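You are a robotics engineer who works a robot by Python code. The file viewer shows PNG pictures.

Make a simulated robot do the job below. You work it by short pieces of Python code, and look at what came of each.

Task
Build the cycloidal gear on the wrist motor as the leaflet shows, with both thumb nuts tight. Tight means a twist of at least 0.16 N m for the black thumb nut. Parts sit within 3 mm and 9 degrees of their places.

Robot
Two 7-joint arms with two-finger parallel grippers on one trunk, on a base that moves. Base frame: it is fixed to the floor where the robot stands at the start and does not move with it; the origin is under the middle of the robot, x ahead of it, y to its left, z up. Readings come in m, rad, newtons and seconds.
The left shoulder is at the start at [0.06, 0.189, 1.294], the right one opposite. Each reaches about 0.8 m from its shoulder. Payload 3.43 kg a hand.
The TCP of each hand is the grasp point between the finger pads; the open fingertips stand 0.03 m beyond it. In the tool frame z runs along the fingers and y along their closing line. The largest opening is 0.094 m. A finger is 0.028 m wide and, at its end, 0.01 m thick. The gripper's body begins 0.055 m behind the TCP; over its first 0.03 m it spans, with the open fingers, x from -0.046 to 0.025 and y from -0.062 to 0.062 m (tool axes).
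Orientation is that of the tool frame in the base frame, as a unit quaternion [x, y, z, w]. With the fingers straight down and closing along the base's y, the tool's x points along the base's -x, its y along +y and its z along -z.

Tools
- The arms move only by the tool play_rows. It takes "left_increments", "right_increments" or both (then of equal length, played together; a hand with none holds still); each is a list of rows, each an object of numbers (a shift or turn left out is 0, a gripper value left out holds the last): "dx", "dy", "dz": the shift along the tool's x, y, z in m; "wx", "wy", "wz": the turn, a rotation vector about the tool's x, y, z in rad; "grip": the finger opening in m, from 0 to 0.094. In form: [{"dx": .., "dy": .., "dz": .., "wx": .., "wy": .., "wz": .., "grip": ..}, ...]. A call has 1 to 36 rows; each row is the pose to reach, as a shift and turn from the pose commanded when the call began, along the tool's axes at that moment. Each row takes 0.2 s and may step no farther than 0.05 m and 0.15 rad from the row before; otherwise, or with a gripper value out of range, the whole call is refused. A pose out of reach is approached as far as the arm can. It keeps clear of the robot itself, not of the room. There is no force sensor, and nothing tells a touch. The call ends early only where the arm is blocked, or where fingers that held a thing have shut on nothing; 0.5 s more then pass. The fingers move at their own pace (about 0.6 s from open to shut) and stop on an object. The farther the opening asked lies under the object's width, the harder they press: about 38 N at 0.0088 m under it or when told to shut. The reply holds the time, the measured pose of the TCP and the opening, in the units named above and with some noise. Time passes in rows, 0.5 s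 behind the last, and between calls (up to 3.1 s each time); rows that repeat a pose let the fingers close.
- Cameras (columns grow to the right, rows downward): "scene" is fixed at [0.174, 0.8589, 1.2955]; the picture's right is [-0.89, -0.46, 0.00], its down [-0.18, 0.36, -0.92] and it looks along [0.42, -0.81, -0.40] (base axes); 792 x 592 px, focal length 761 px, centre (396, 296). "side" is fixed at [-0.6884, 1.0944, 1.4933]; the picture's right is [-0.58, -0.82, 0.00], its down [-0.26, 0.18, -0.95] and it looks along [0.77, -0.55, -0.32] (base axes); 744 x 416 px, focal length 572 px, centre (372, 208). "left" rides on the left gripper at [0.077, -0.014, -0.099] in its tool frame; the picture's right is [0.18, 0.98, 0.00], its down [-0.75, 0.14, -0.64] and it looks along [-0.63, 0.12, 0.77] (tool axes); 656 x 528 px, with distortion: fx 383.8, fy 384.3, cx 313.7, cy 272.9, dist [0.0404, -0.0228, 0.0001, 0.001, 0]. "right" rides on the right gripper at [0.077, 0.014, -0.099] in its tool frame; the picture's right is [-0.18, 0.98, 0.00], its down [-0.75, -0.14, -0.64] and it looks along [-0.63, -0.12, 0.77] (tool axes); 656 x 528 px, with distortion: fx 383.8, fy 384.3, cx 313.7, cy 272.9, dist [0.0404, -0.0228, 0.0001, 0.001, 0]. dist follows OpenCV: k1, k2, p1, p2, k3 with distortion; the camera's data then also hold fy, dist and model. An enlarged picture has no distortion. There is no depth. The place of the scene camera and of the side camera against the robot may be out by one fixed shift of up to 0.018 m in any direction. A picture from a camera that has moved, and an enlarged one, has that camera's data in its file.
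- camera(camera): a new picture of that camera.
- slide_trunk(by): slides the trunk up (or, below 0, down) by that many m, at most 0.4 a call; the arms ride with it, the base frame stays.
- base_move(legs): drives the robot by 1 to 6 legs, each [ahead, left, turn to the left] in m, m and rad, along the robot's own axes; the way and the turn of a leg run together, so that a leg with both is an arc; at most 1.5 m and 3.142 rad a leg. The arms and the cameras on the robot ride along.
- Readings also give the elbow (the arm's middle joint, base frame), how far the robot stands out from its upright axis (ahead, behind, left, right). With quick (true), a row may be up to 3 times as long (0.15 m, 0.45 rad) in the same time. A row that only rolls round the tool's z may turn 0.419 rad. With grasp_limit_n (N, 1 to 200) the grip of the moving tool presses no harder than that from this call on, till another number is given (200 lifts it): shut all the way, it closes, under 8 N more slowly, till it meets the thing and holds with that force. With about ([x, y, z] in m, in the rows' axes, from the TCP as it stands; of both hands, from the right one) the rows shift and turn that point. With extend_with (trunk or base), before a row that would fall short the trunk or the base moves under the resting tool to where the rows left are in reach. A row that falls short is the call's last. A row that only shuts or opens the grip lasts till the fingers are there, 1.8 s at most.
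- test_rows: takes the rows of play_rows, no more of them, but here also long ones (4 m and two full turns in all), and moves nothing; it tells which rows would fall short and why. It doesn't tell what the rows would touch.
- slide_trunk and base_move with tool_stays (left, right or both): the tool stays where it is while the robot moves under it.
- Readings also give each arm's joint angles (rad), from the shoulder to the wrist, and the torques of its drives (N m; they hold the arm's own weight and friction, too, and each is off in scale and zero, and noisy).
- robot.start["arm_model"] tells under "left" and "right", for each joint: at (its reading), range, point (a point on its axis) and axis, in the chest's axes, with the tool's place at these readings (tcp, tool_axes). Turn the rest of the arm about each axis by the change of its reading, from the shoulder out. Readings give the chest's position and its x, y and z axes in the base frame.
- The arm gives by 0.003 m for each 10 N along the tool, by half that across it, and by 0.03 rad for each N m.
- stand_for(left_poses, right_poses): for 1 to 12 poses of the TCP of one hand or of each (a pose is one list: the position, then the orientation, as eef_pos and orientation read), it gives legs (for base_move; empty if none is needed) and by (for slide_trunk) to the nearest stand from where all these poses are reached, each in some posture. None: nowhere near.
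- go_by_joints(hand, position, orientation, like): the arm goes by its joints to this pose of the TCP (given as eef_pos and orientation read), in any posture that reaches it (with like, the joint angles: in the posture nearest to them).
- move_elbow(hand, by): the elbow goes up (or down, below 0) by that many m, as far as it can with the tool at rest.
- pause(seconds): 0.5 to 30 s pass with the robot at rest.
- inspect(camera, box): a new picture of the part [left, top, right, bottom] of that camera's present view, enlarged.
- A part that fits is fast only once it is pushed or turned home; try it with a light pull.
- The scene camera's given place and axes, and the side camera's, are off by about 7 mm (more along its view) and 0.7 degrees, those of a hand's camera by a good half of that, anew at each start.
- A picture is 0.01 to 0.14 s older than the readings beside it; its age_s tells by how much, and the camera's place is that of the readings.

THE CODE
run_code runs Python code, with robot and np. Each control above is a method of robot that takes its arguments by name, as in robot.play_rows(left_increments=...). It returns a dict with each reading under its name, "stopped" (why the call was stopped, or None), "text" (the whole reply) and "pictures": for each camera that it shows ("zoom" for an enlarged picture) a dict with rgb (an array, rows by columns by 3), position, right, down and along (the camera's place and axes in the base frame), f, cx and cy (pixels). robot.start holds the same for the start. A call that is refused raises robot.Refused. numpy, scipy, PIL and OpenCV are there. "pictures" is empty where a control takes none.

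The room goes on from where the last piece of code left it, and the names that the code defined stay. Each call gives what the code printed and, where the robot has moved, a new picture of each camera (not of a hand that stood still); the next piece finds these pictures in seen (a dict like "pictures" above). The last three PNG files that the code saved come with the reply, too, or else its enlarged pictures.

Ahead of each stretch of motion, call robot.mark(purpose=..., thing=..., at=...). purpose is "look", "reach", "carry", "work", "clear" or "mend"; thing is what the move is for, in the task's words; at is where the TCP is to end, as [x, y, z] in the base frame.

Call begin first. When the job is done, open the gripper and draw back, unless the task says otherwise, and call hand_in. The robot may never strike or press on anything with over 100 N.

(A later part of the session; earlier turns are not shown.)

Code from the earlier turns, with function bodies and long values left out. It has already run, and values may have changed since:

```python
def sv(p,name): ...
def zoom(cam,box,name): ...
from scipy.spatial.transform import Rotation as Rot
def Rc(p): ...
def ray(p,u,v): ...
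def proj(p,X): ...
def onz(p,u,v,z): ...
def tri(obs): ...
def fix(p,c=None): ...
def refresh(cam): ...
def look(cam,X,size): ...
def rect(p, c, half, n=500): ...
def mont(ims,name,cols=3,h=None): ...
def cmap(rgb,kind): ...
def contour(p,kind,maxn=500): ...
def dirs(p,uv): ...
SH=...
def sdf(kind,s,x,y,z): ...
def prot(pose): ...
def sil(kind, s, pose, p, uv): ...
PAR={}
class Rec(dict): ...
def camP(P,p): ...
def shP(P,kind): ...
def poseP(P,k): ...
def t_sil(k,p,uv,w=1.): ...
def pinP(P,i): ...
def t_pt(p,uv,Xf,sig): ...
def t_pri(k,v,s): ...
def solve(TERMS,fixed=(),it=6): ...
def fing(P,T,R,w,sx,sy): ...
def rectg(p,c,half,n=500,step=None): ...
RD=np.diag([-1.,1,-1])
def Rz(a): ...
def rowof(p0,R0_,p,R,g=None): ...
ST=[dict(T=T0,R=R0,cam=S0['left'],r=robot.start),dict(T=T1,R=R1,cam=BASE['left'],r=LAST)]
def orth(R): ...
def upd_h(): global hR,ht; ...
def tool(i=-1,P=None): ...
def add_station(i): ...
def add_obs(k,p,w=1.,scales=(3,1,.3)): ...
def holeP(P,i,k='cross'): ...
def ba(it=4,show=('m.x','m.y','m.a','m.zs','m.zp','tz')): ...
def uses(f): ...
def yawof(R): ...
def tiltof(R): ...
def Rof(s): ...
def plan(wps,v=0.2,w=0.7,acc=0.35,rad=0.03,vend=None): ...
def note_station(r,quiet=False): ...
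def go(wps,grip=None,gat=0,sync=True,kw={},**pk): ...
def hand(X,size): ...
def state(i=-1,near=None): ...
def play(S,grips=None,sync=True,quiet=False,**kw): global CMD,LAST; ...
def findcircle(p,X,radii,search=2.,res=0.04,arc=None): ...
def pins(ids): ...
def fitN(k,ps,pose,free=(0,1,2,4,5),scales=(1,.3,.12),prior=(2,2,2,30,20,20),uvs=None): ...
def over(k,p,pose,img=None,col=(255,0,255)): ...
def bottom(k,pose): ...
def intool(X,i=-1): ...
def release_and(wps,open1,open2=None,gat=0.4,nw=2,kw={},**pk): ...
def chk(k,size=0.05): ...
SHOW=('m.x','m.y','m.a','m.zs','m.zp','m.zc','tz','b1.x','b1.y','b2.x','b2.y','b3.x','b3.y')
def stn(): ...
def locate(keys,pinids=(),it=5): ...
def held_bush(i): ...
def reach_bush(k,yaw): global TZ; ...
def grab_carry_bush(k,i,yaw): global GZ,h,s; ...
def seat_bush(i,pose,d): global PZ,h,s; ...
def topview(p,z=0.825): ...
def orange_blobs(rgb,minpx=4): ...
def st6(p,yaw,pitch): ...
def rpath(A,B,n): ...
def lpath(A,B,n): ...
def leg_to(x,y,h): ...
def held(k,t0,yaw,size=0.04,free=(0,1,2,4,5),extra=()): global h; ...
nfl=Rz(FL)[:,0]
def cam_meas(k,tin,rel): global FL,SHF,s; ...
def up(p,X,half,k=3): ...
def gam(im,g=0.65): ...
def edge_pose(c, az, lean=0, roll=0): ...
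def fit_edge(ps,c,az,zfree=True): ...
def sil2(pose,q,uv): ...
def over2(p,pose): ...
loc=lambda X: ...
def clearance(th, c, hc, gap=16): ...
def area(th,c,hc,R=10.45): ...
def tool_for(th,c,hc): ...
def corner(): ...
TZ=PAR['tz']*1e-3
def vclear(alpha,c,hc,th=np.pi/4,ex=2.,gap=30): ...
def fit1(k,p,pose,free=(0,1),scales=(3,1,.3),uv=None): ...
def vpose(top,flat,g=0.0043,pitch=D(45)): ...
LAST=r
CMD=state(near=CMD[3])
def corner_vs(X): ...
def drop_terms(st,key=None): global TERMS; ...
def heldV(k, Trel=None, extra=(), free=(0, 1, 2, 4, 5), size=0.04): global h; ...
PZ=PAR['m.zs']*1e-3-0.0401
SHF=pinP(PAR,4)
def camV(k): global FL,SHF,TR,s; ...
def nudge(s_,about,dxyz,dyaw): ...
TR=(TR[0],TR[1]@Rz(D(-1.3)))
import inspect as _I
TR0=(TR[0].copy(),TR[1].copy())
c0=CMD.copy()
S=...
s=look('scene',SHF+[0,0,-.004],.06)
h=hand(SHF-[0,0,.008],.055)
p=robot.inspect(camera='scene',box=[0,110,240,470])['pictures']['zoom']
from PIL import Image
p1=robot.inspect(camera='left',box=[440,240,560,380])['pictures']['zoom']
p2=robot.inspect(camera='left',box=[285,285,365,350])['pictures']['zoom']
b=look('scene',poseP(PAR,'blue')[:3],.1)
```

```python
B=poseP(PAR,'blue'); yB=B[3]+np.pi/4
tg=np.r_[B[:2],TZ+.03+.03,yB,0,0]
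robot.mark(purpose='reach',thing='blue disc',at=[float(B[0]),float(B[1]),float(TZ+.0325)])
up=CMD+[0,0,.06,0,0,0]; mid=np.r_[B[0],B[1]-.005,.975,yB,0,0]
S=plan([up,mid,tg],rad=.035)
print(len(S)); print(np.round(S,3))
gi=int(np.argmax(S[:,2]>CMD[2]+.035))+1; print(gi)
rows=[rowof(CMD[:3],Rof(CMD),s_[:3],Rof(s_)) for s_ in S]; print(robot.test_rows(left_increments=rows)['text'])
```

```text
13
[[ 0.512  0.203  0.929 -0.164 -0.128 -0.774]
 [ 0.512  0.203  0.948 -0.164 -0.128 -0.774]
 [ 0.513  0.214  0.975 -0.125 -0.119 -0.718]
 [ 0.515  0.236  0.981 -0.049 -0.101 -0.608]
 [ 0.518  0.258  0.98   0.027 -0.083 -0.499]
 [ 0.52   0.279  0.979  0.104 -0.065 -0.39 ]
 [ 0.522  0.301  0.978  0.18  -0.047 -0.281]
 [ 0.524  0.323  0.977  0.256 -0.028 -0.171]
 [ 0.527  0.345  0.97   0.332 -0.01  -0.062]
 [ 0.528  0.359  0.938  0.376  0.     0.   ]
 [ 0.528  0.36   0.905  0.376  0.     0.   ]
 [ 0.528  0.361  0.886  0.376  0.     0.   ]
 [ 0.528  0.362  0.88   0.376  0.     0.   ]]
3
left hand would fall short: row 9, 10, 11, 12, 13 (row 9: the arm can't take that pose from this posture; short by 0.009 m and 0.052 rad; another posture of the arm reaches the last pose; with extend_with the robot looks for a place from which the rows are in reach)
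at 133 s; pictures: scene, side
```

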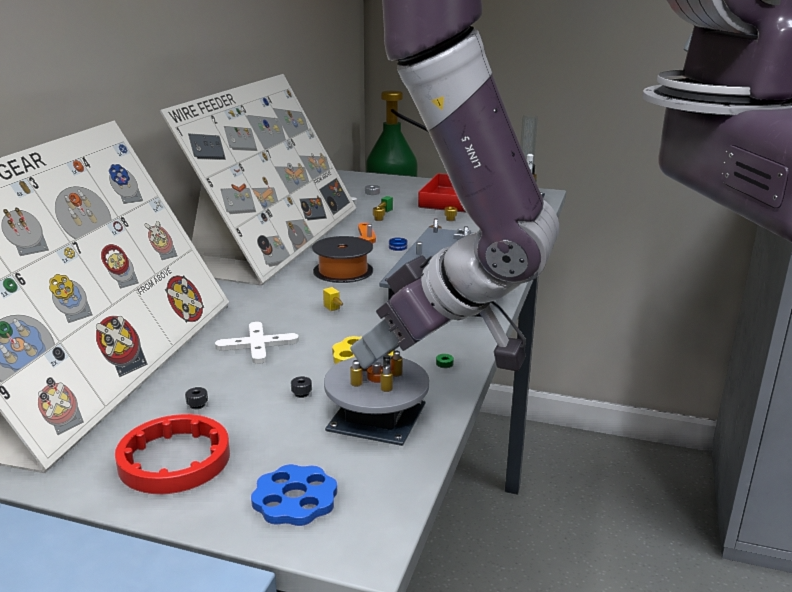

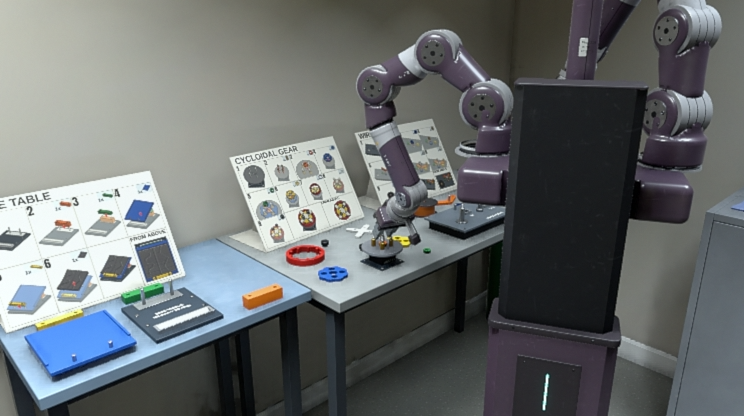

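```python
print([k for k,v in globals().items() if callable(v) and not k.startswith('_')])
AM=robot.start['arm_model']['left']; print(AM)
print({k:v for k,v in LAST.items() if k not in('pictures','text')})
for i in range(0,len(ST),3):
    try: print(i,ST[i]['r']['left_joint angles'],np.round(ST[i]['cmd'],3))
    except Exception as e: print(i,e)
```

```text
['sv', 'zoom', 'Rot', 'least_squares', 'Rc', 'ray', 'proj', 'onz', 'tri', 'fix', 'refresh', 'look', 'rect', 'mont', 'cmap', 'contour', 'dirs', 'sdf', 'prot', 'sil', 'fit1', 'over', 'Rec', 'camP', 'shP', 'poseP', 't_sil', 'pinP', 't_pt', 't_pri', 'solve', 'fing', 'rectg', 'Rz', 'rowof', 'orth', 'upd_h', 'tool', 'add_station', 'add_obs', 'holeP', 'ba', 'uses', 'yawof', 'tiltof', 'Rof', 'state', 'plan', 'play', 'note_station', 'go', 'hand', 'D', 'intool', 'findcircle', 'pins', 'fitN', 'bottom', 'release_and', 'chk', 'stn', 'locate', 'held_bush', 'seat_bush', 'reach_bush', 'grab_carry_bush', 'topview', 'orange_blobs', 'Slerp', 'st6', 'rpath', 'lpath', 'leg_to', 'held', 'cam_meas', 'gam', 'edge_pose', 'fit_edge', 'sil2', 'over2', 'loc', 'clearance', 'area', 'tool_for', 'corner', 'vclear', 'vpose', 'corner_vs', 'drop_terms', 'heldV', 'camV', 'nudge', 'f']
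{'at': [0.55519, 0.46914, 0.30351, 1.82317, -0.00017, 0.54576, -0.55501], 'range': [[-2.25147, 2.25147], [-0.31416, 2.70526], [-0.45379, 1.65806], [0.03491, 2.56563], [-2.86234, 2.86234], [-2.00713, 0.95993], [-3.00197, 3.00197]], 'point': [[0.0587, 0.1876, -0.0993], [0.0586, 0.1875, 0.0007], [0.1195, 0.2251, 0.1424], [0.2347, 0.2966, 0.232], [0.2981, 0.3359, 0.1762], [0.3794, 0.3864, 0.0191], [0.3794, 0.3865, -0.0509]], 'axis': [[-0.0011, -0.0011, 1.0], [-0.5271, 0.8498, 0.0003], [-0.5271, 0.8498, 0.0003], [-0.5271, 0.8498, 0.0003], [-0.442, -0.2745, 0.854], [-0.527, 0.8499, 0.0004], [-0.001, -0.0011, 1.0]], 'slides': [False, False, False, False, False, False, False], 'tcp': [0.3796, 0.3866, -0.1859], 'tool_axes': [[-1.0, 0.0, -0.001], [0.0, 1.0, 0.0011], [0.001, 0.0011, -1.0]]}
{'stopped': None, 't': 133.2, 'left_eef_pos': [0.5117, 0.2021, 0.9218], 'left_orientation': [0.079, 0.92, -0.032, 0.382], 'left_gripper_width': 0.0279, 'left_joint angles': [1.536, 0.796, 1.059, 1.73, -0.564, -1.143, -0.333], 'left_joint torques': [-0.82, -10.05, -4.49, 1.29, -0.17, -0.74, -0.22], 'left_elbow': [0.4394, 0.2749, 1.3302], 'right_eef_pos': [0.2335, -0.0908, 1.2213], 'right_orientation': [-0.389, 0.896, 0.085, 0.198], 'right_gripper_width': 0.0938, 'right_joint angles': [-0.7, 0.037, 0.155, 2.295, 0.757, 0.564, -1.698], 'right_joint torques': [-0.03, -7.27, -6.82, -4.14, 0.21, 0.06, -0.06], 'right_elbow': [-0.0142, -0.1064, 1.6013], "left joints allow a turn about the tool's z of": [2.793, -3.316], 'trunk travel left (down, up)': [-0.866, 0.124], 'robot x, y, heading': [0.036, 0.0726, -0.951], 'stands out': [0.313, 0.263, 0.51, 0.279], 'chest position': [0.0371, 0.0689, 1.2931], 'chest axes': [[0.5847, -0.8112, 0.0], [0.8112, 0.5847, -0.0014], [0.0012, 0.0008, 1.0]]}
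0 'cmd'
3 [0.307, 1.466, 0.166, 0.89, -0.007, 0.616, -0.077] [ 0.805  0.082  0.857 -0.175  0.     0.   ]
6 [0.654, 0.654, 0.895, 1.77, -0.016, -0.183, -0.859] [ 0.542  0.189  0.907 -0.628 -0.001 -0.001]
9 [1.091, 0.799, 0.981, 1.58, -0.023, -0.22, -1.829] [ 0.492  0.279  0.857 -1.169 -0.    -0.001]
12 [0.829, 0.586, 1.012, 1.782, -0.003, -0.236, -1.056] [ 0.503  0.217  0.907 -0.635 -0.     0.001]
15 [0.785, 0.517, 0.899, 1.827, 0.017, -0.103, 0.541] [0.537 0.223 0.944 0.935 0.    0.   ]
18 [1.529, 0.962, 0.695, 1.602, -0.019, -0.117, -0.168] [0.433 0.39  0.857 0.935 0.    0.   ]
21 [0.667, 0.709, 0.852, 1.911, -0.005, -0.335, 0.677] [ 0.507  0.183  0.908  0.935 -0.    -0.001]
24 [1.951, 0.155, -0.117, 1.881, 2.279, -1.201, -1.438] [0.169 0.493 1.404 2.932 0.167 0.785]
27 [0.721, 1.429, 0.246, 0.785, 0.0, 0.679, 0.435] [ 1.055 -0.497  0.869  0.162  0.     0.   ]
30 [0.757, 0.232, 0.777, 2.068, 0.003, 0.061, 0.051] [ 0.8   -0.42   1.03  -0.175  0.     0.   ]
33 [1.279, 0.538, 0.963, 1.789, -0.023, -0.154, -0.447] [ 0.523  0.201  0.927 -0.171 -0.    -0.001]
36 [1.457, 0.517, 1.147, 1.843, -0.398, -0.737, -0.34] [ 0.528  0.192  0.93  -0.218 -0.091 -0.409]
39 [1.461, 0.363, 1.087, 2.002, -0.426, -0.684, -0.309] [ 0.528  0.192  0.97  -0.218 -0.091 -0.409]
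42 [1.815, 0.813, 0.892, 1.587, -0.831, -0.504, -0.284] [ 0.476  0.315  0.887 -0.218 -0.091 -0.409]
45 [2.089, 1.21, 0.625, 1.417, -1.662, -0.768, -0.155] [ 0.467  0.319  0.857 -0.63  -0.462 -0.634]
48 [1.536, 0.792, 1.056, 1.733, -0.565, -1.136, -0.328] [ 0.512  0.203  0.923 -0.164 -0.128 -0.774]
at 133 s; pictures: none, as the robot has not moved
```

```python
AX=np.array(AM['axis']); AX/=np.linalg.norm(AX,axis=1)[:,None]; PT=np.array(AM['point']); QA=np.array(AM['at']); QR=np.array(AM['range'])
def fk(q):
    C=np.array(LAST['chest axes']).T; c=np.array(LAST['chest position']); R=np.eye(3); t=np.zeros(3); ax=[];pt=[]
    for i in range(7):
        a=R@AX[i]; p=R@PT[i]+t; ax.append(C@a); pt.append(C@p+c); Ri=Rot.from_rotvec(a*(q[i]-QA[i])).as_matrix(); R=Ri@R; t=Ri@(t-p)+p
    P=C@(R@np.array(AM['tcp'])+t)+c; RR=C@R@np.array(AM['tool_axes']).T; ax=np.array(ax); pt=np.array(pt)
    return P,orth(RR),np.r_[np.cross(ax,P-pt).T,ax.T],pt
def ik(q,p,R,n=30):
    q=np.array(q,float)
    for _ in range(n):
        P,RR,J,_p=fk(q); e=np.r_[p-P,Rot.from_matrix(R@RR.T).as_rotvec()]
        if np.abs(e).max()<1e-5: break
        fr=np.ones(7)
        for _2 in range(2):
            Jf=J*fr; dq=Jf.T@np.linalg.solve(Jf@Jf.T+1e-5*np.eye(6),e); fr[((q<=QR[:,0]+1e-6)&(dq<0))|((q>=QR[:,1]-1e-6)&(dq>0))]=0
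        q=np.clip(q+dq*min(1,.2/np.abs(dq).max()),QR[:,0],QR[:,1])
    return q,np.abs(e).max()
def simq(S,q=None,every=1):
    q=np.array(LAST['left_joint angles']) if q is None else q
    for i,s_ in enumerate(S):
        q,e=ik(q,s_[:3],Rof(s_))
        if every and (i%every==0 or i==len(S)-1): print(i,q.round(2),'ERR %.3f'%e if e>2e-3 else '')
    return q
SHO=fk(LAST['left_joint angles'])[3][0]; print(SHO,fk(LAST['left_joint angles'])[0])
def azim(p): return np.arctan2(p[1]-SHO[1],p[0]-SHO[0])
def lean6(p,yaw,pitch,daz=0):
    s_=st6(p,azim(p)+daz,pitch); s_[3]=yaw; return s_
def dry(S):
    S=list(S); S=S if len(S)<=36 else [S[i] for i in np.linspace(0,len(S)-1,36).astype(int)]
    print(robot.test_rows(left_increments=[rowof(CMD[:3],Rof(CMD),s_[:3],Rof(s_)) for s_ in S])['text'])
m1=lean6([.518,.27,.98],.1,.3)
S=plan([up,m1,mid,tg],rad=.035); simq(S); dry(S); print(np.round(S,3))
```

```text
[0.2235 0.1309 1.1935] [0.5095 0.2019 0.9231]
0 [ 1.53  0.77  1.05  1.75 -0.56 -1.13 -0.32] 
1 [ 1.53  0.69  1.04  1.83 -0.56 -1.12 -0.31] 
2 [ 1.51  0.56  0.98  1.94 -0.52 -0.99 -0.26] 
3 [ 1.48  0.51  0.9   1.98 -0.43 -0.81 -0.21] 
4 [ 1.44  0.5   0.84  1.98 -0.34 -0.64 -0.18] 
5 [ 1.43  0.51  0.78  1.95 -0.24 -0.45 -0.19] 
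6 [ 1.44  0.54  0.71  1.89 -0.14 -0.26 -0.22] 
7 [ 1.5   0.64  0.57  1.84 -0.25 -0.07 -0.07] 
8 [ 1.56  1.18 -0.36  2.25 -2.6  -0.02  2.31] ERR 0.011
9 [ 1.59  1.23 -0.27  2.14 -2.86 -0.03  2.59] ERR 0.025
10 [ 1.6   1.33 -0.27  2.05 -2.86 -0.02  2.59] ERR 0.023
11 [ 1.6   1.4  -0.27  1.99 -2.86 -0.02  2.59] ERR 0.021
12 [ 1.6   1.42 -0.27  1.97 -2.86 -0.02  2.59] ERR 0.021
left hand would fall short: row 9, 10, 11, 12, 13 (row 9: the arm can't take that pose from this posture; short by 0.01 m and 0.052 rad; another posture of the arm reaches the last pose; with extend_with the robot looks for a place from which the rows are in reach)
[[ 0.512  0.203  0.929 -0.164 -0.128 -0.774]
 [ 0.512  0.203  0.95  -0.164 -0.128 -0.774]
 [ 0.513  0.213  0.975 -0.125 -0.09  -0.699]
 [ 0.514  0.228  0.981 -0.066 -0.033 -0.587]
 [ 0.516  0.243  0.981 -0.006  0.023 -0.475]
 [ 0.517  0.261  0.98   0.06   0.069 -0.361]
 [ 0.519  0.282  0.979  0.136  0.091 -0.248]
 [ 0.522  0.31   0.978  0.227  0.069 -0.147]
 [ 0.526  0.34   0.973  0.321  0.026 -0.054]
 [ 0.528  0.358  0.941  0.376  0.    -0.   ]
 [ 0.528  0.36   0.907  0.376  0.     0.   ]
 [ 0.528  0.361  0.886  0.376  0.     0.   ]
 [ 0.528  0.362  0.88   0.376  0.     0.   ]]
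at 133 s; pictures: scene, side
```

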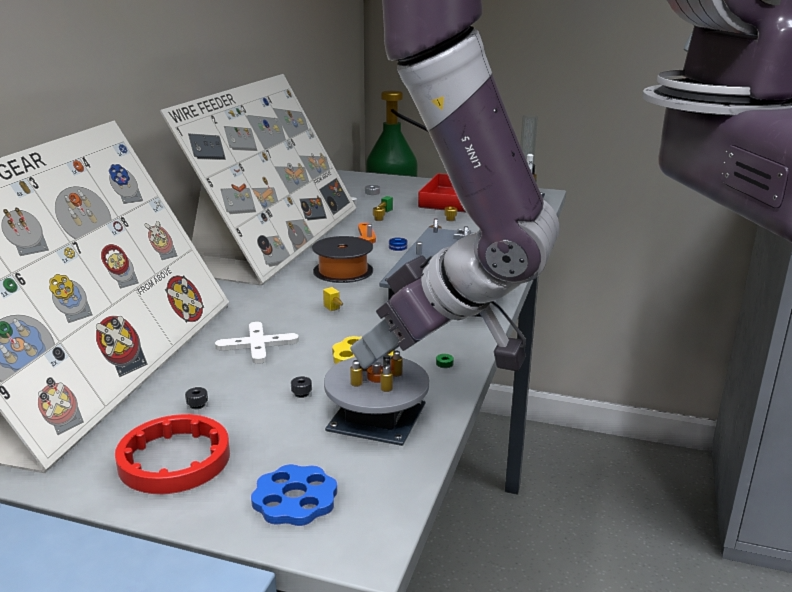

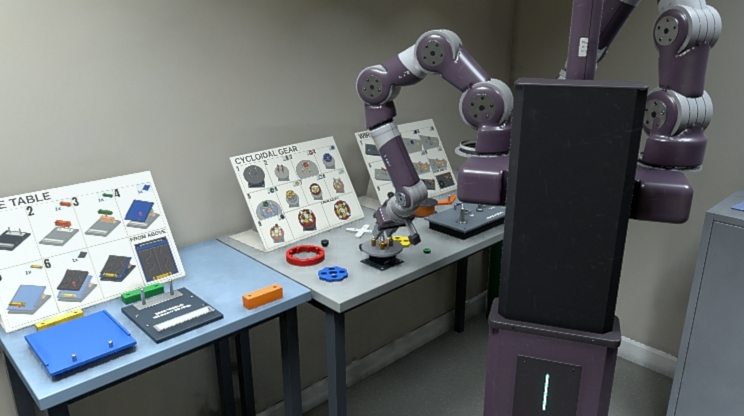

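```python
def inplane(S,p_full,p_zero):
    # the lean's azimuth goes over into the arm's plane as the lean shrinks from p_full to p_zero
    S=np.array(S).copy()
    for s_ in S:
        pit=np.hypot(*s_[4:]); 
        if pit<1e-6: continue
        az=np.arctan2(s_[4],-s_[5]); da=(az-azim(s_)+np.pi/2)%np.pi-np.pi/2; f_=np.clip((pit-p_zero)/(p_full-p_zero),0,1)
        s_[4:]=st6(s_[:3],az-da*(1-f_),pit)[4:]
    return S
S=inplane(plan([up,mid,tg],rad=.035),.78,.35); simq(S); dry(S); print(np.round(S,3))
```

```text
0 [ 1.53  0.77  1.05  1.75 -0.56 -1.13 -0.32] 
1 [ 1.53  0.7   1.04  1.82 -0.56 -1.12 -0.31] 
2 [ 1.52  0.57  0.99  1.94 -0.51 -1.02 -0.28] 
3 [ 1.48  0.51  0.93  1.97 -0.37 -0.86 -0.25] 
4 [ 1.45  0.5   0.86  1.96 -0.23 -0.68 -0.26] 
5 [ 1.43  0.51  0.79  1.92 -0.07 -0.48 -0.31] 
6 [ 1.46  0.55  0.71  1.86  0.   -0.26 -0.34] 
7 [ 1.51  0.61  0.63  1.78  0.02 -0.05 -0.33] 
8 [ 1.56  0.72  0.53  1.68 -0.01  0.15 -0.28] 
9 [ 1.59  0.86  0.5   1.55 -0.    0.24 -0.26] 
10 [ 1.59  0.96  0.5   1.47 -0.01  0.21 -0.27] 
11 [ 1.6   1.02  0.5   1.43 -0.01  0.19 -0.27] 
12 [ 1.6   1.04  0.5   1.41 -0.01  0.19 -0.27] 
every row is in reach
[[ 0.512  0.203  0.929 -0.164 -0.128 -0.774]
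 [ 0.512  0.203  0.948 -0.164 -0.128 -0.774]
 [ 0.513  0.214  0.975 -0.125 -0.08  -0.723]
 [ 0.515  0.236  0.981 -0.049  0.018 -0.617]
 [ 0.518  0.258  0.98   0.027  0.1   -0.496]
 [ 0.52   0.279  0.979  0.104  0.153 -0.364]
 [ 0.522  0.301  0.978  0.18   0.141 -0.247]
 [ 0.524  0.323  0.977  0.256  0.093 -0.147]
 [ 0.527  0.345  0.97   0.332  0.036 -0.052]
 [ 0.528  0.359  0.938  0.376  0.     0.   ]
 [ 0.528  0.36   0.905  0.376  0.     0.   ]
 [ 0.528  0.361  0.886  0.376  0.     0.   ]
 [ 0.528  0.362  0.88   0.376  0.     0.   ]]
at 133 s; pictures: scene, side
```

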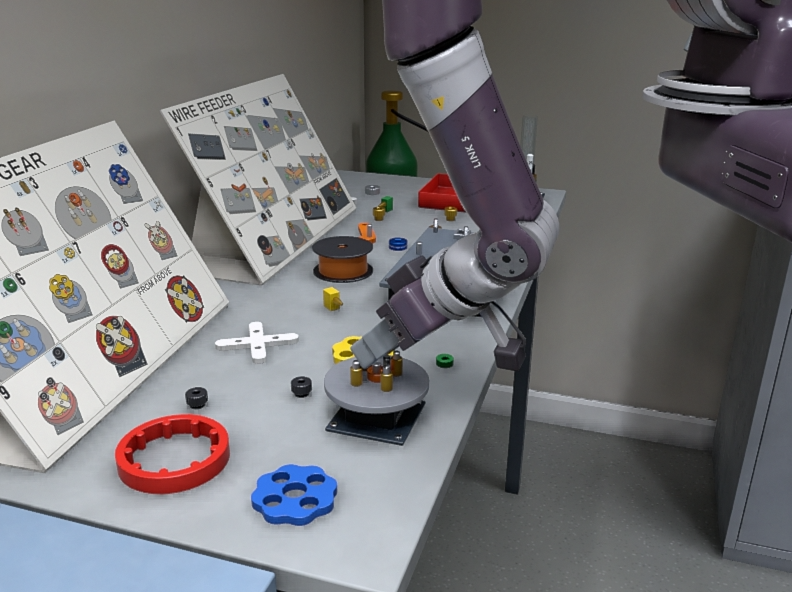

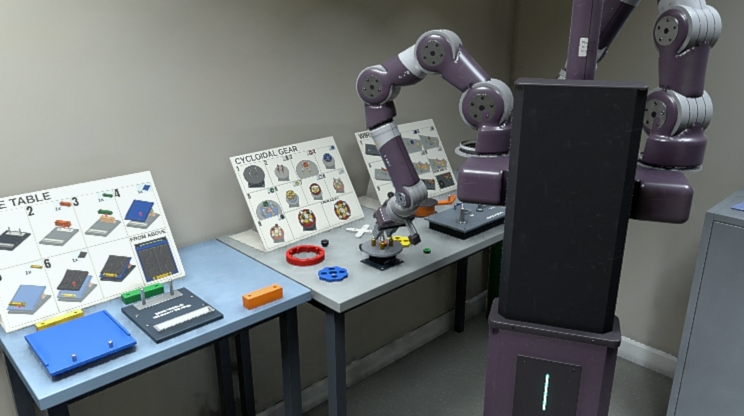

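```python
def steps(S):
    P=[CMD]+list(S); return max(np.linalg.norm(a[:3]-b[:3]) for a,b in zip(P,P[1:])),max(Rot.from_matrix(Rof(a).T@Rof(b)).magnitude() for a,b in zip(P,P[1:]))
S=inplane(plan([up,mid,tg],rad=.035,w=.58),.78,.35); print(steps(S)); assert steps(S)[1]<.15
gi=int(np.argmax(S[:,2]>CMD[2]+.045))+1
r=play(S,{gi:.094})
locate(['blue']); print(intool(poseP(PAR,'blue')),np.degrees(poseP(PAR,'blue')[3]))
```

```text
(np.float64(0.03393935778063896), 0.12908484305611717)
st50 t=136.4 at [528.7 363.5 879.4] yaw 21.31 err [ 0.9  1.7 -0.2 -3.8 -1.   1.6] eef-cam [-0.1  0.9 -1. ] w 0.0938 
   q [1.6, 1.021, 0.532, 1.395, 0.005, 0.192, -0.29] tau [-0.95, -14.87, -7.38, -0.92, 0.03, 0.0, -0.24] chest z 1.2931
blue left [0.3 0.3 0.  0.2] 1975 0.09
cost 721.7 m.x=523.20(0.22) m.y=202.44(0.20) m.a=-635.89(1.15) m.zs=910.07(0.26) m.zp=898.12(0.26) m.zc=889.51(0.29) tz=819.82(0.26) b1.x=433.54(0.27) b1.y=389.44(0.24) b2.x=457.93(0.25) b2.y=320.74(0.22) b3.x=493.30(0.24) b3.y=279.26(0.22)
left [ 0.0676 -2.7514 -0.0525  4.9368 -3.6114  0.9212] scene [-2.3647 -2.1193 15.3048 -3.0285 14.719  -0.7364]
station [-0.04 -0.23  0.13  0.57 -0.02  0.3 ] [0.62 0.19 0.52]
[ 0.8807 -0.2316 49.979 ] -23.475444397129962
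at 136 s; pictures: scene, left, side, 567_zoom.png
```

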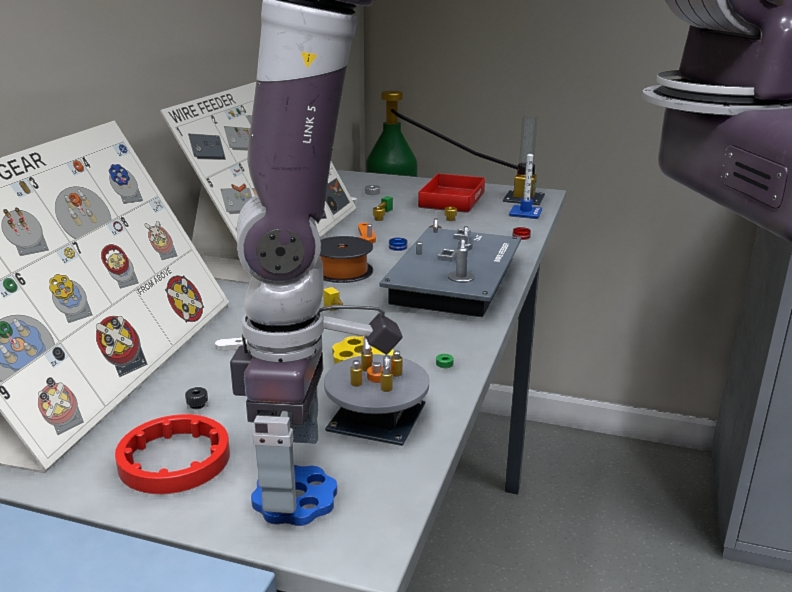

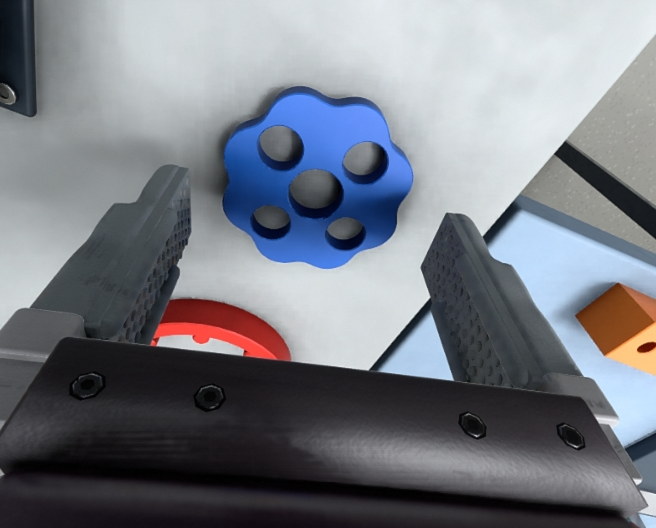

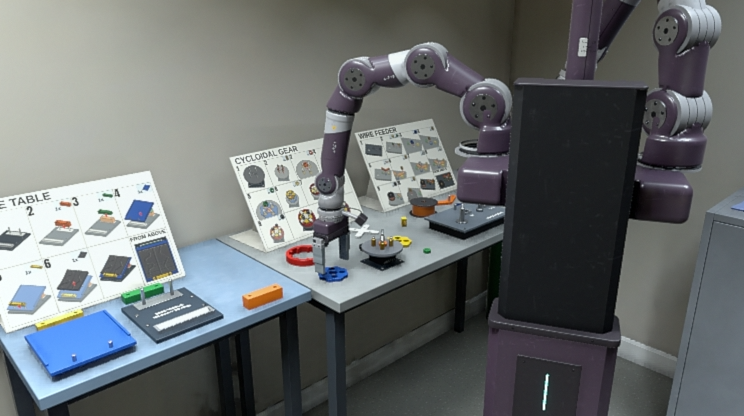

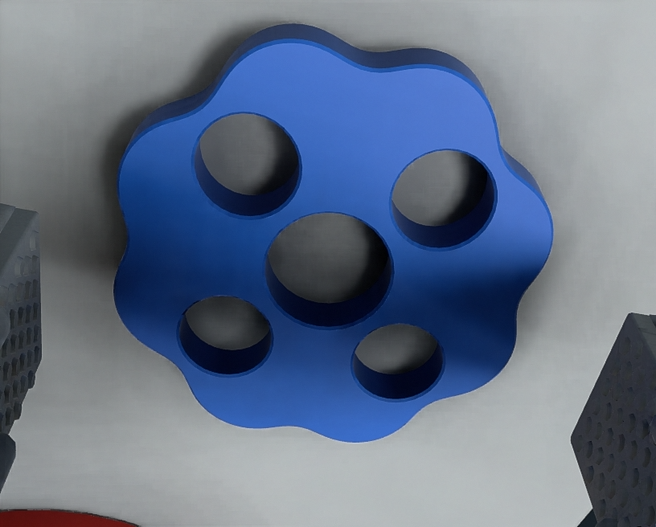

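```python
B=poseP(PAR,'blue'); p_,R_=tool(-1,PAR); g=CMD.copy(); g[:2]+=.8*(B[:2]-p_[:2]); g[2]+=TZ+.0322-p_[2]
S=list(plan([g],v=.12))+[g]; r=play(S,{len(S)-1:0.0},grasp_limit_n=20)
pose=held('blue',[0,0,22],-np.pi/4,size=.1,free=(0,1,2,3,4,5),extra=[look('scene',B[:3],.1)]); p_,R_=tool(-1,PAR); print(np.degrees(pose[3]-yawof(R_)))
mont([over('blue',h,pose)],'a.png',1)
```

```text
st51 t=138.7 at [526.4 360.8 850.6] yaw 21.63 err [-0.9 -0.9 -0.7  2.8 -1.4  0.1] eef-cam [ 0.5  0.2 -0.3] w 0.0776 
   q [1.599, 1.108, 0.536, 1.332, 0.012, 0.164, -0.286] tau [-1.15, -14.98, -7.05, -0.92, 0.03, -0.01, -0.25] chest z 1.2931
fit blue [(1505, 2693), (139, 1786)]
held [-1.0248  0.0524 21.1241] tilt [0.0007 0.0026]
-44.82162750472857
at 139 s; pictures: scene, left, side, a.png
```

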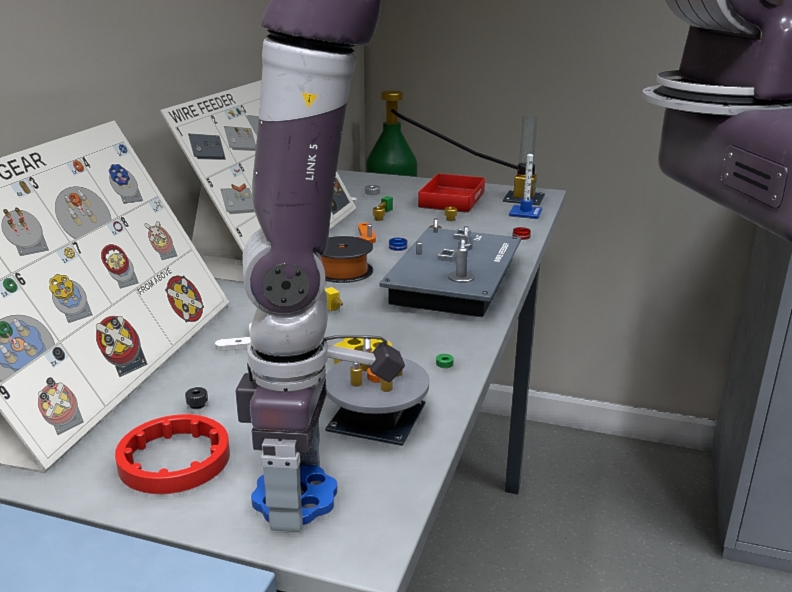

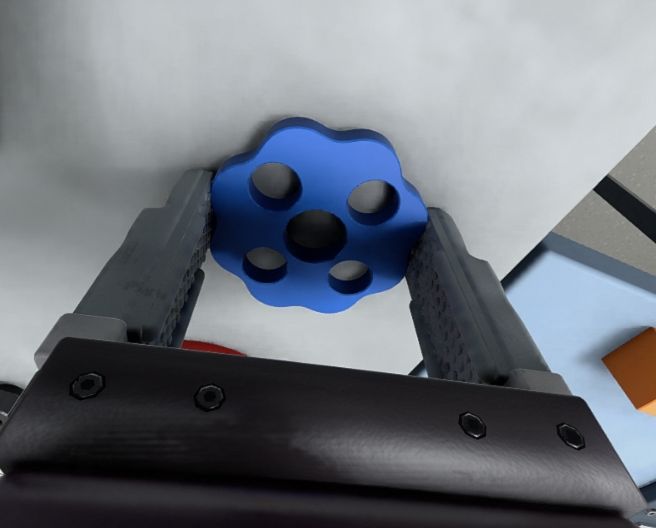

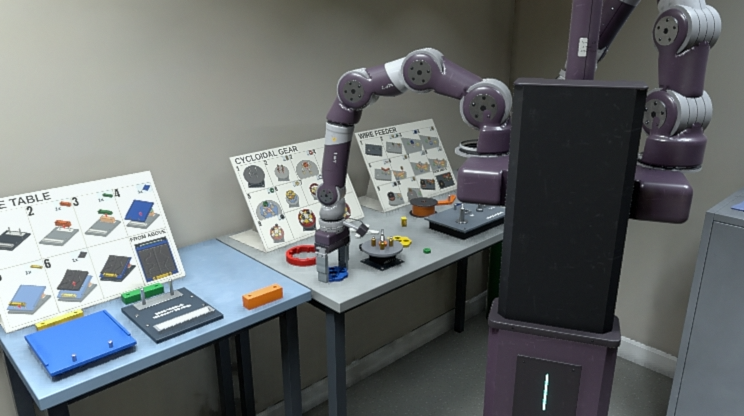

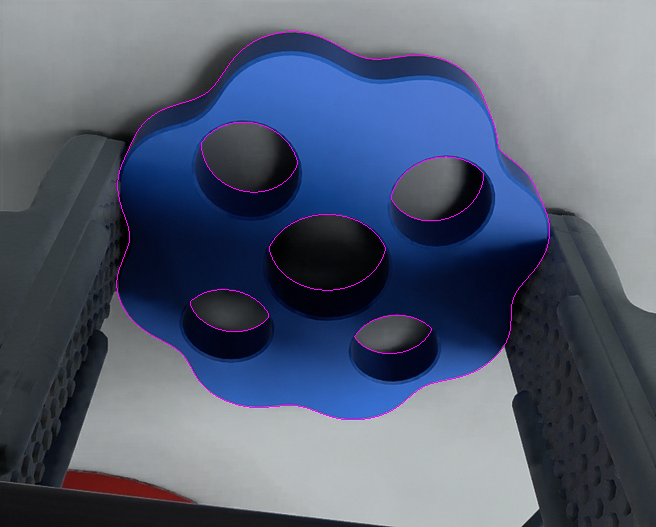

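```python
TD=R_.T@(pose[:3]-p_); RELY=pose[3]-yawof(R_)
def tool_at(top,yaw_part):
    y_=yaw_part-RELY; return np.r_[np.array(top)-Rz(y_)@RD@TD,y_,0,0]
MA=PAR['m.a']*1e-3; SHF=pinP(PAR,4); print(nfl)
n2=np.array(nfl[:2]); cB=SHF[:2]+.002*n2
fin=tool_at(np.r_[cB,PZ+.0102],MA); pre=tool_at(np.r_[SHF[:2]+.001*n2,.8945+.0102],MA)
robot.mark(purpose='carry',thing='blue disc',at=[float(x) for x in fin[:3]])
a=CMD.copy(); a[2]=.965; b=pre.copy(); b[2]=.965
S=plan([a,b,pre],rad=.02,v=.16); print(np.round(S,3)); simq(S,every=3)
rows=[rowof(CMD[:3],Rof(CMD),s_[:3],Rof(s_)) for s_ in S]; t_=robot.test_rows(left_increments=rows)['text']; print(t_)
```

```text
[ 0.1497 -0.9887 -0.    ]
[[ 0.527  0.361  0.858  0.375 -0.001  0.   ]
 [ 0.527  0.361  0.877  0.375 -0.001  0.   ]
 [ 0.527  0.361  0.907  0.375 -0.001  0.   ]
 [ 0.527  0.361  0.938  0.375 -0.001  0.   ]
 [ 0.527  0.35   0.964  0.358 -0.001  0.   ]
 [ 0.526  0.319  0.965  0.314 -0.     0.   ]
 [ 0.525  0.288  0.965  0.27  -0.     0.   ]
 [ 0.524  0.257  0.965  0.226 -0.     0.   ]
 [ 0.523  0.226  0.965  0.182 -0.     0.   ]
 [ 0.522  0.202  0.952  0.147 -0.     0.   ]
 [ 0.522  0.201  0.932  0.146  0.     0.   ]
 [ 0.522  0.201  0.926  0.146  0.     0.   ]]
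0 [ 1.6   1.1   0.53  1.33 -0.01  0.18 -0.27] 
3 [ 1.6   0.84  0.53  1.52 -0.    0.25 -0.27] 
6 [ 1.43  0.67  0.6   1.71 -0.01  0.16 -0.2 ] 
9 [ 1.18  0.65  0.66  1.77 -0.03  0.05 -0.06] 
11 [ 1.18  0.72  0.71  1.69 -0.08  0.02 -0.  ] 
every row is in reach
at 139 s; pictures: scene, side
```

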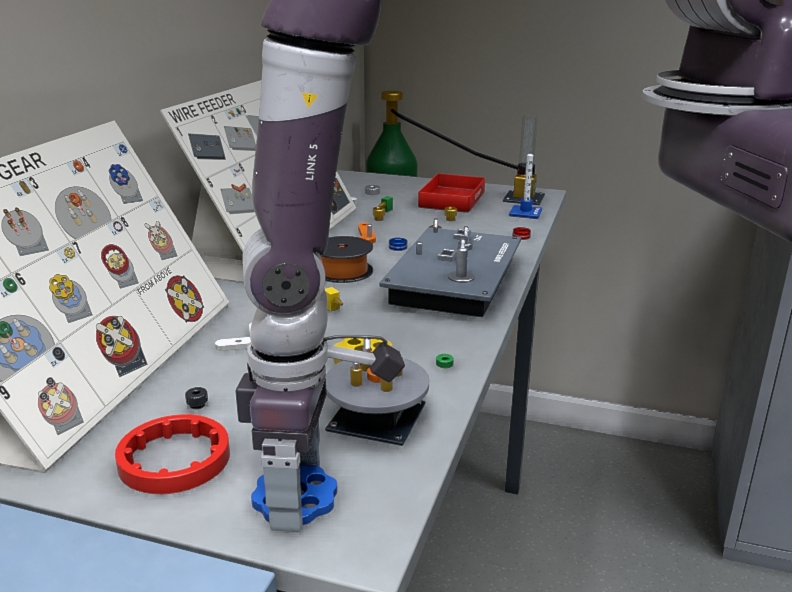

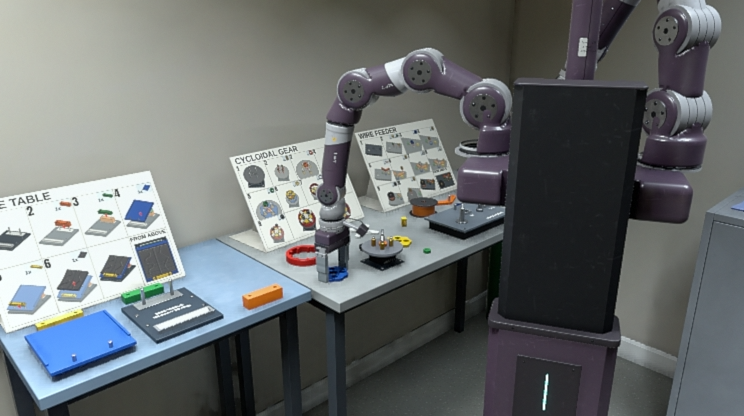

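```python
def planv(wps,vs,rads=None,w=.6,acc=.35,start=None):
    W=[np.array(CMD if start is None else start,float)]+[np.array(x,float) for x in wps]; rads=rads or [.025]*len(W); v0=max(vs)
    ln=lambda d:np.maximum(np.linalg.norm(d[...,:3],axis=-1),np.linalg.norm(d[...,3:],axis=-1)*.2/w)
    pts=[W[0]]; vv=[vs[0]]
    def line(A,B_,v):
        for t in np.linspace(0,1,40)[1:]: pts.append(A+(B_-A)*t); vv.append(v)
    for i in range(1,len(W)-1):
        a_,b_,c_=W[i-1:i+2]; rr=rads[i-1]
        A=b_+(a_-b_)*min(rr/ln(a_-b_),.95 if i==1 else .5); C=b_+(c_-b_)*min(rr/ln(c_-b_),.95 if i==len(W)-2 else .5)
        line(pts[-1],A,vs[i-1])
        for t in np.linspace(0,1,25)[1:]: pts.append((1-t)**2*A+2*t*(1-t)*b_+t*t*C); vv.append(vs[i-1]+(vs[i]-vs[i-1])*t)
    line(pts[-1],W[-1],vs[-1]); pts=np.array(pts); v=np.array(vv,float); d=np.diff(pts,axis=0); ds=ln(d)+1e-9; v[0]=v[-1]=0
    for i in range(1,len(v)): v[i]=min(v[i],np.sqrt(v[i-1]**2+2*acc*ds[i-1]))
    for i in range(len(v)-2,-1,-1): v[i]=min(v[i],np.sqrt(v[i+1]**2+2*acc*ds[i]))
    T=np.r_[0,np.cumsum(2*ds/(v[1:]+v[:-1]))]; n=max(1,int(np.ceil(T[-1]/.2))); t=np.arange(1,n+1)/n*T[-1]
    return np.stack([np.interp(t,T,pts[:,j]) for j in range(6)],1)
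S=planv([a,b,pre],[.18,.18,.05],[.03,.016]); print(np.round(S,3),steps(S))
r=play(S)
v=pins([0,2]); upd_h(); ba(4,SHOW)
s=look('scene',SHF+[0,0,.005],.11)
pose=held('blue',TD*1e3,RELY,size=.1,free=(0,1,2,3,4,5),extra=[s])
print('cam centre - disc',(cB-pose[:2])*1e3,'yaw err',np.degrees(PAR['m.a']*1e-3-pose[3]),'bottom above plate',(pose[2]-.0102-PZ)*1e3)
mont([over('blue',h,pose),over('blue',s,pose),v],'a.png',2)
```

```text
[[ 0.527  0.361  0.857  0.375 -0.001  0.   ]
 [ 0.527  0.361  0.876  0.375 -0.001  0.   ]
 [ 0.527  0.361  0.907  0.375 -0.001  0.   ]
 [ 0.527  0.361  0.941  0.375 -0.001  0.   ]
 [ 0.526  0.34   0.964  0.345 -0.001  0.   ]
 [ 0.525  0.306  0.965  0.297 -0.     0.   ]
 [ 0.524  0.272  0.965  0.248 -0.     0.   ]
 [ 0.523  0.238  0.965  0.199 -0.     0.   ]
 [ 0.523  0.21   0.964  0.158 -0.     0.   ]
 [ 0.522  0.201  0.951  0.146 -0.     0.   ]
 [ 0.522  0.201  0.941  0.146  0.     0.   ]
 [ 0.522  0.201  0.932  0.146  0.     0.   ]
 [ 0.522  0.201  0.926  0.146  0.     0.   ]] (np.float64(0.03400289594429959), 0.048583285727617)
st52 t=142.3 at [523.  201.  925.3] yaw 8.22 err [ 0.7 -0.2 -0.6 -3.   2.   1.4] eef-cam [-0.4  0.2 -0.2] w 0.0776 
   q [1.175, 0.674, 0.766, 1.669, -0.056, 0.031, -0.03] tau [-0.67, -11.79, -6.72, -0.59, 0.02, 0.05, -0.26] chest z 1.2921
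pin 0 [ 4.07 -0.72  0.7   3.  ]
pin 2 [ 5.85 -0.64  0.58  3.  ]
cost 723.4 m.x=523.18(0.22) m.y=202.46(0.19) m.a=-635.80(1.12) m.zs=910.04(0.25) m.zp=898.09(0.25) m.zc=889.48(0.28) tz=819.79(0.25) b1.x=433.52(0.26) b1.y=389.45(0.24) b2.x=457.91(0.25) b2.y=320.75(0.21) b3.x=493.27(0.24) b3.y=279.27(0.21)
left [ 0.0702 -2.7647 -0.0423  4.905  -3.6115  0.9154] scene [-2.3376 -2.071  15.3198 -3.0176 14.6974 -0.7504]
fit blue [(1680, 2646), (701, 1357)]
held [-1.084   0.0666 21.2137] tilt [0.0062 0.0004]
cam centre - disc [-1.4642 -0.0173] yaw err 0.16241740163543147 bottom above plate 24.207923287916657
at 142 s; pictures: scene, left, side, a.png
```

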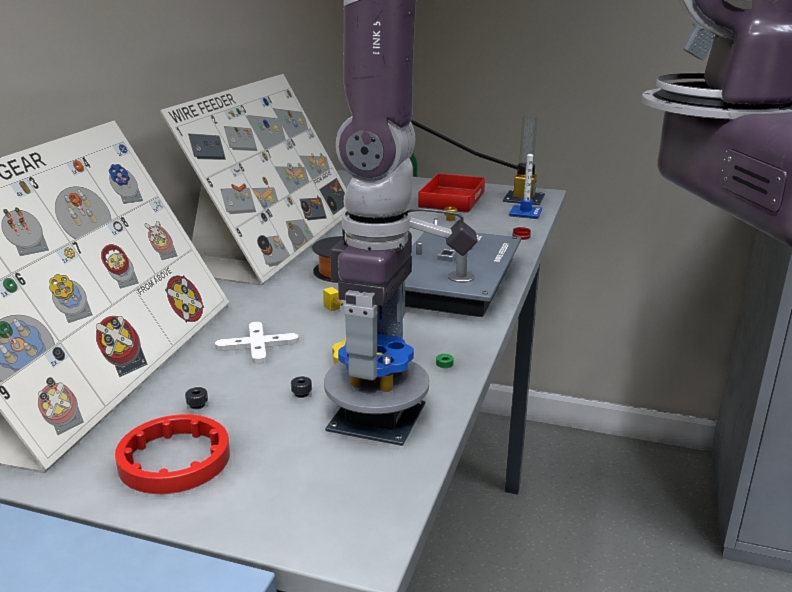

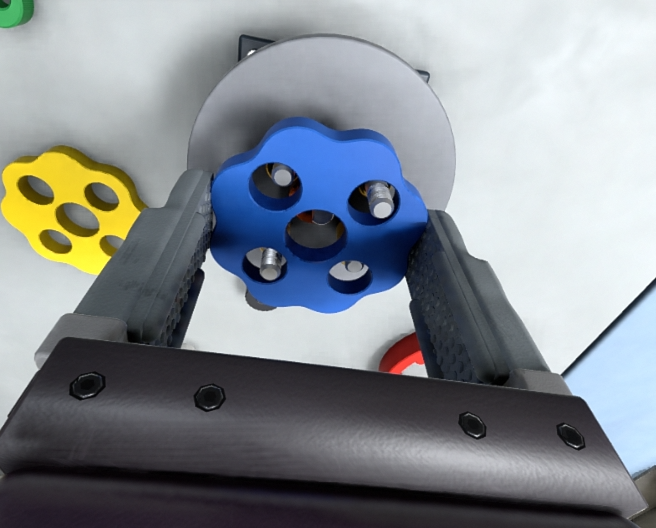

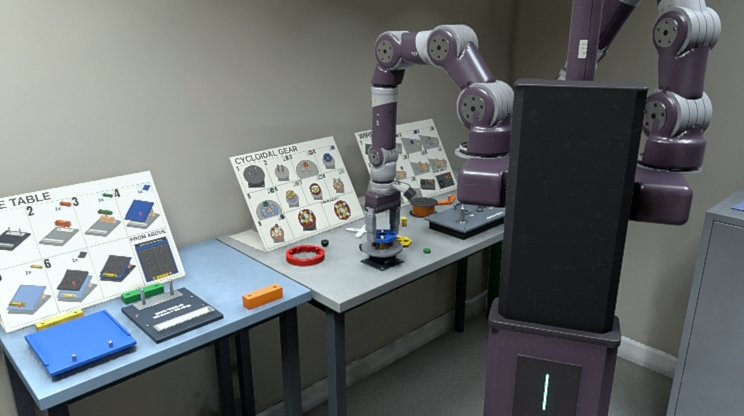

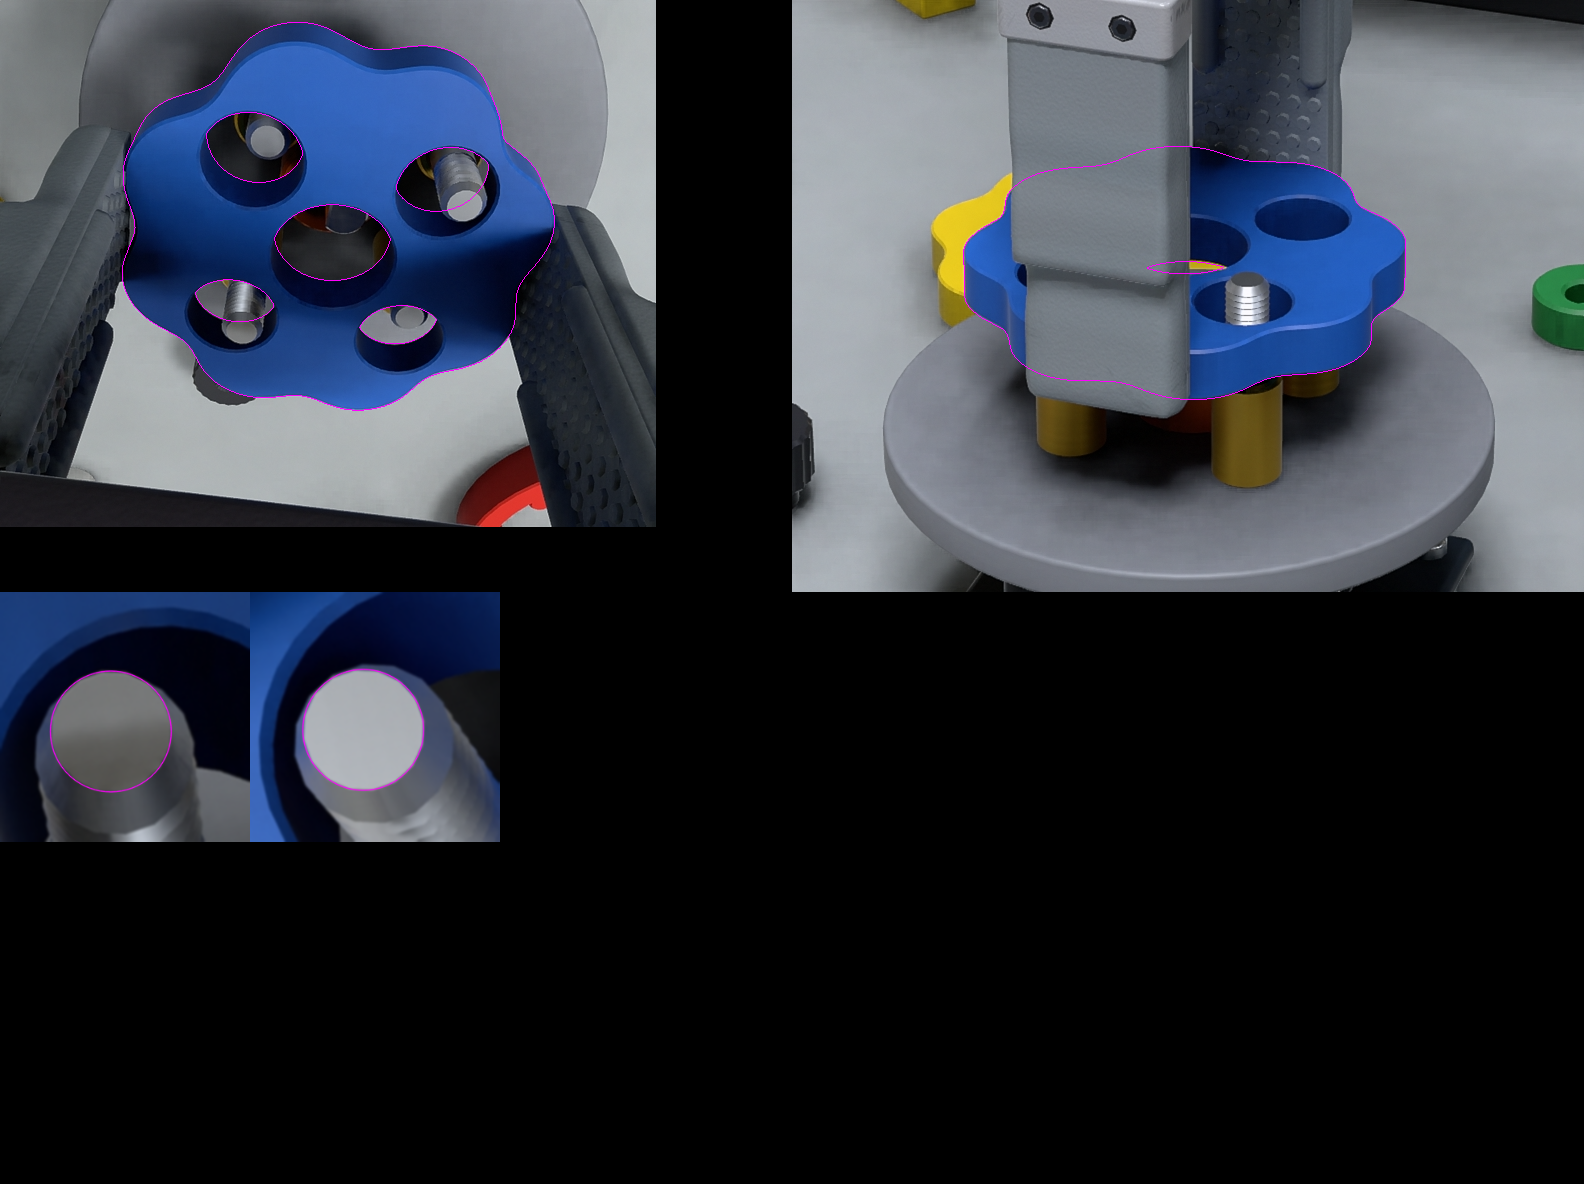

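```python
def disc_meas(k,c,z0,ids=(0,1,2,3)):
    global pose,s
    v=pins(list(ids)); upd_h(); ba(4,[]); SHF=pinP(PAR,4); c=SHF[:2]+c*n2
    s=look('scene',SHF,.11); pose=held(k,TD*1e3,RELY,size=.1,free=(0,1,2,3,4,5),extra=[s])
    dy=(PAR['m.a']*1e-3-pose[3]+np.pi/4)%(np.pi/2)-np.pi/4
    print('cam centre - disc',(c-pose[:2])*1e3,'yaw err',np.degrees(dy),'bottom above seat',(pose[2]-.0102-z0)*1e3)
    mont([over(k,h,pose),over(k,s,pose)],'a.png',2); Image.fromarray(v).save('b.png'); return c-pose[:2],dy,pose[2]-.0102-z0
c0=CMD.copy(); S=planv([c0+[-.0013,.0002,-.002,.002,0,0],c0+[-.0013,.0002,-.012,.002,0,0]],[.015,.025],[.001]); r=play(S,sync=False)
dd,dy,dz=disc_meas('blue',.002,PZ)
```

```text
st53 t=143.4 at [520.3 200.5 913.8] yaw 8.29 err [-0.9 -0.9  0.1 -2.9  0.   1.2] eef-cam [-0.1 -0.6 -0.5] w 0.0776 
   q [1.178, 0.623, 0.937, 1.522, -0.035, 0.058, -0.052] tau [-0.46, -12.05, -6.71, -0.71, 0.04, -0.02, -0.26] chest z 1.2914
pin 0 [ 3.3  -0.52  0.02  3.  ]
pin 1 [ 3.96 -0.58  0.06  3.  ]
pin 2 [ 6.08 -0.62  0.1   3.  ]
pin 3 [ 2.78 -0.64  0.    3.  ]
cost 724.1 
left [ 0.0503 -2.7763 -0.0387  4.9303 -3.5884  0.898 ] scene [-2.2975 -2.0726 15.3175 -3.0196 14.6764 -0.762 ]
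fit blue [(1503, 2655), (734, 1820)]
held [-1.0797  0.0754 21.2275] tilt [ 0.0065 -0.0001]
cam centre - disc [ 1.2881 -0.792 ] yaw err 0.19386076129205015 bottom above seat 12.59433879695715
at 143 s; pictures: scene, left, side, a.png, b.png
```

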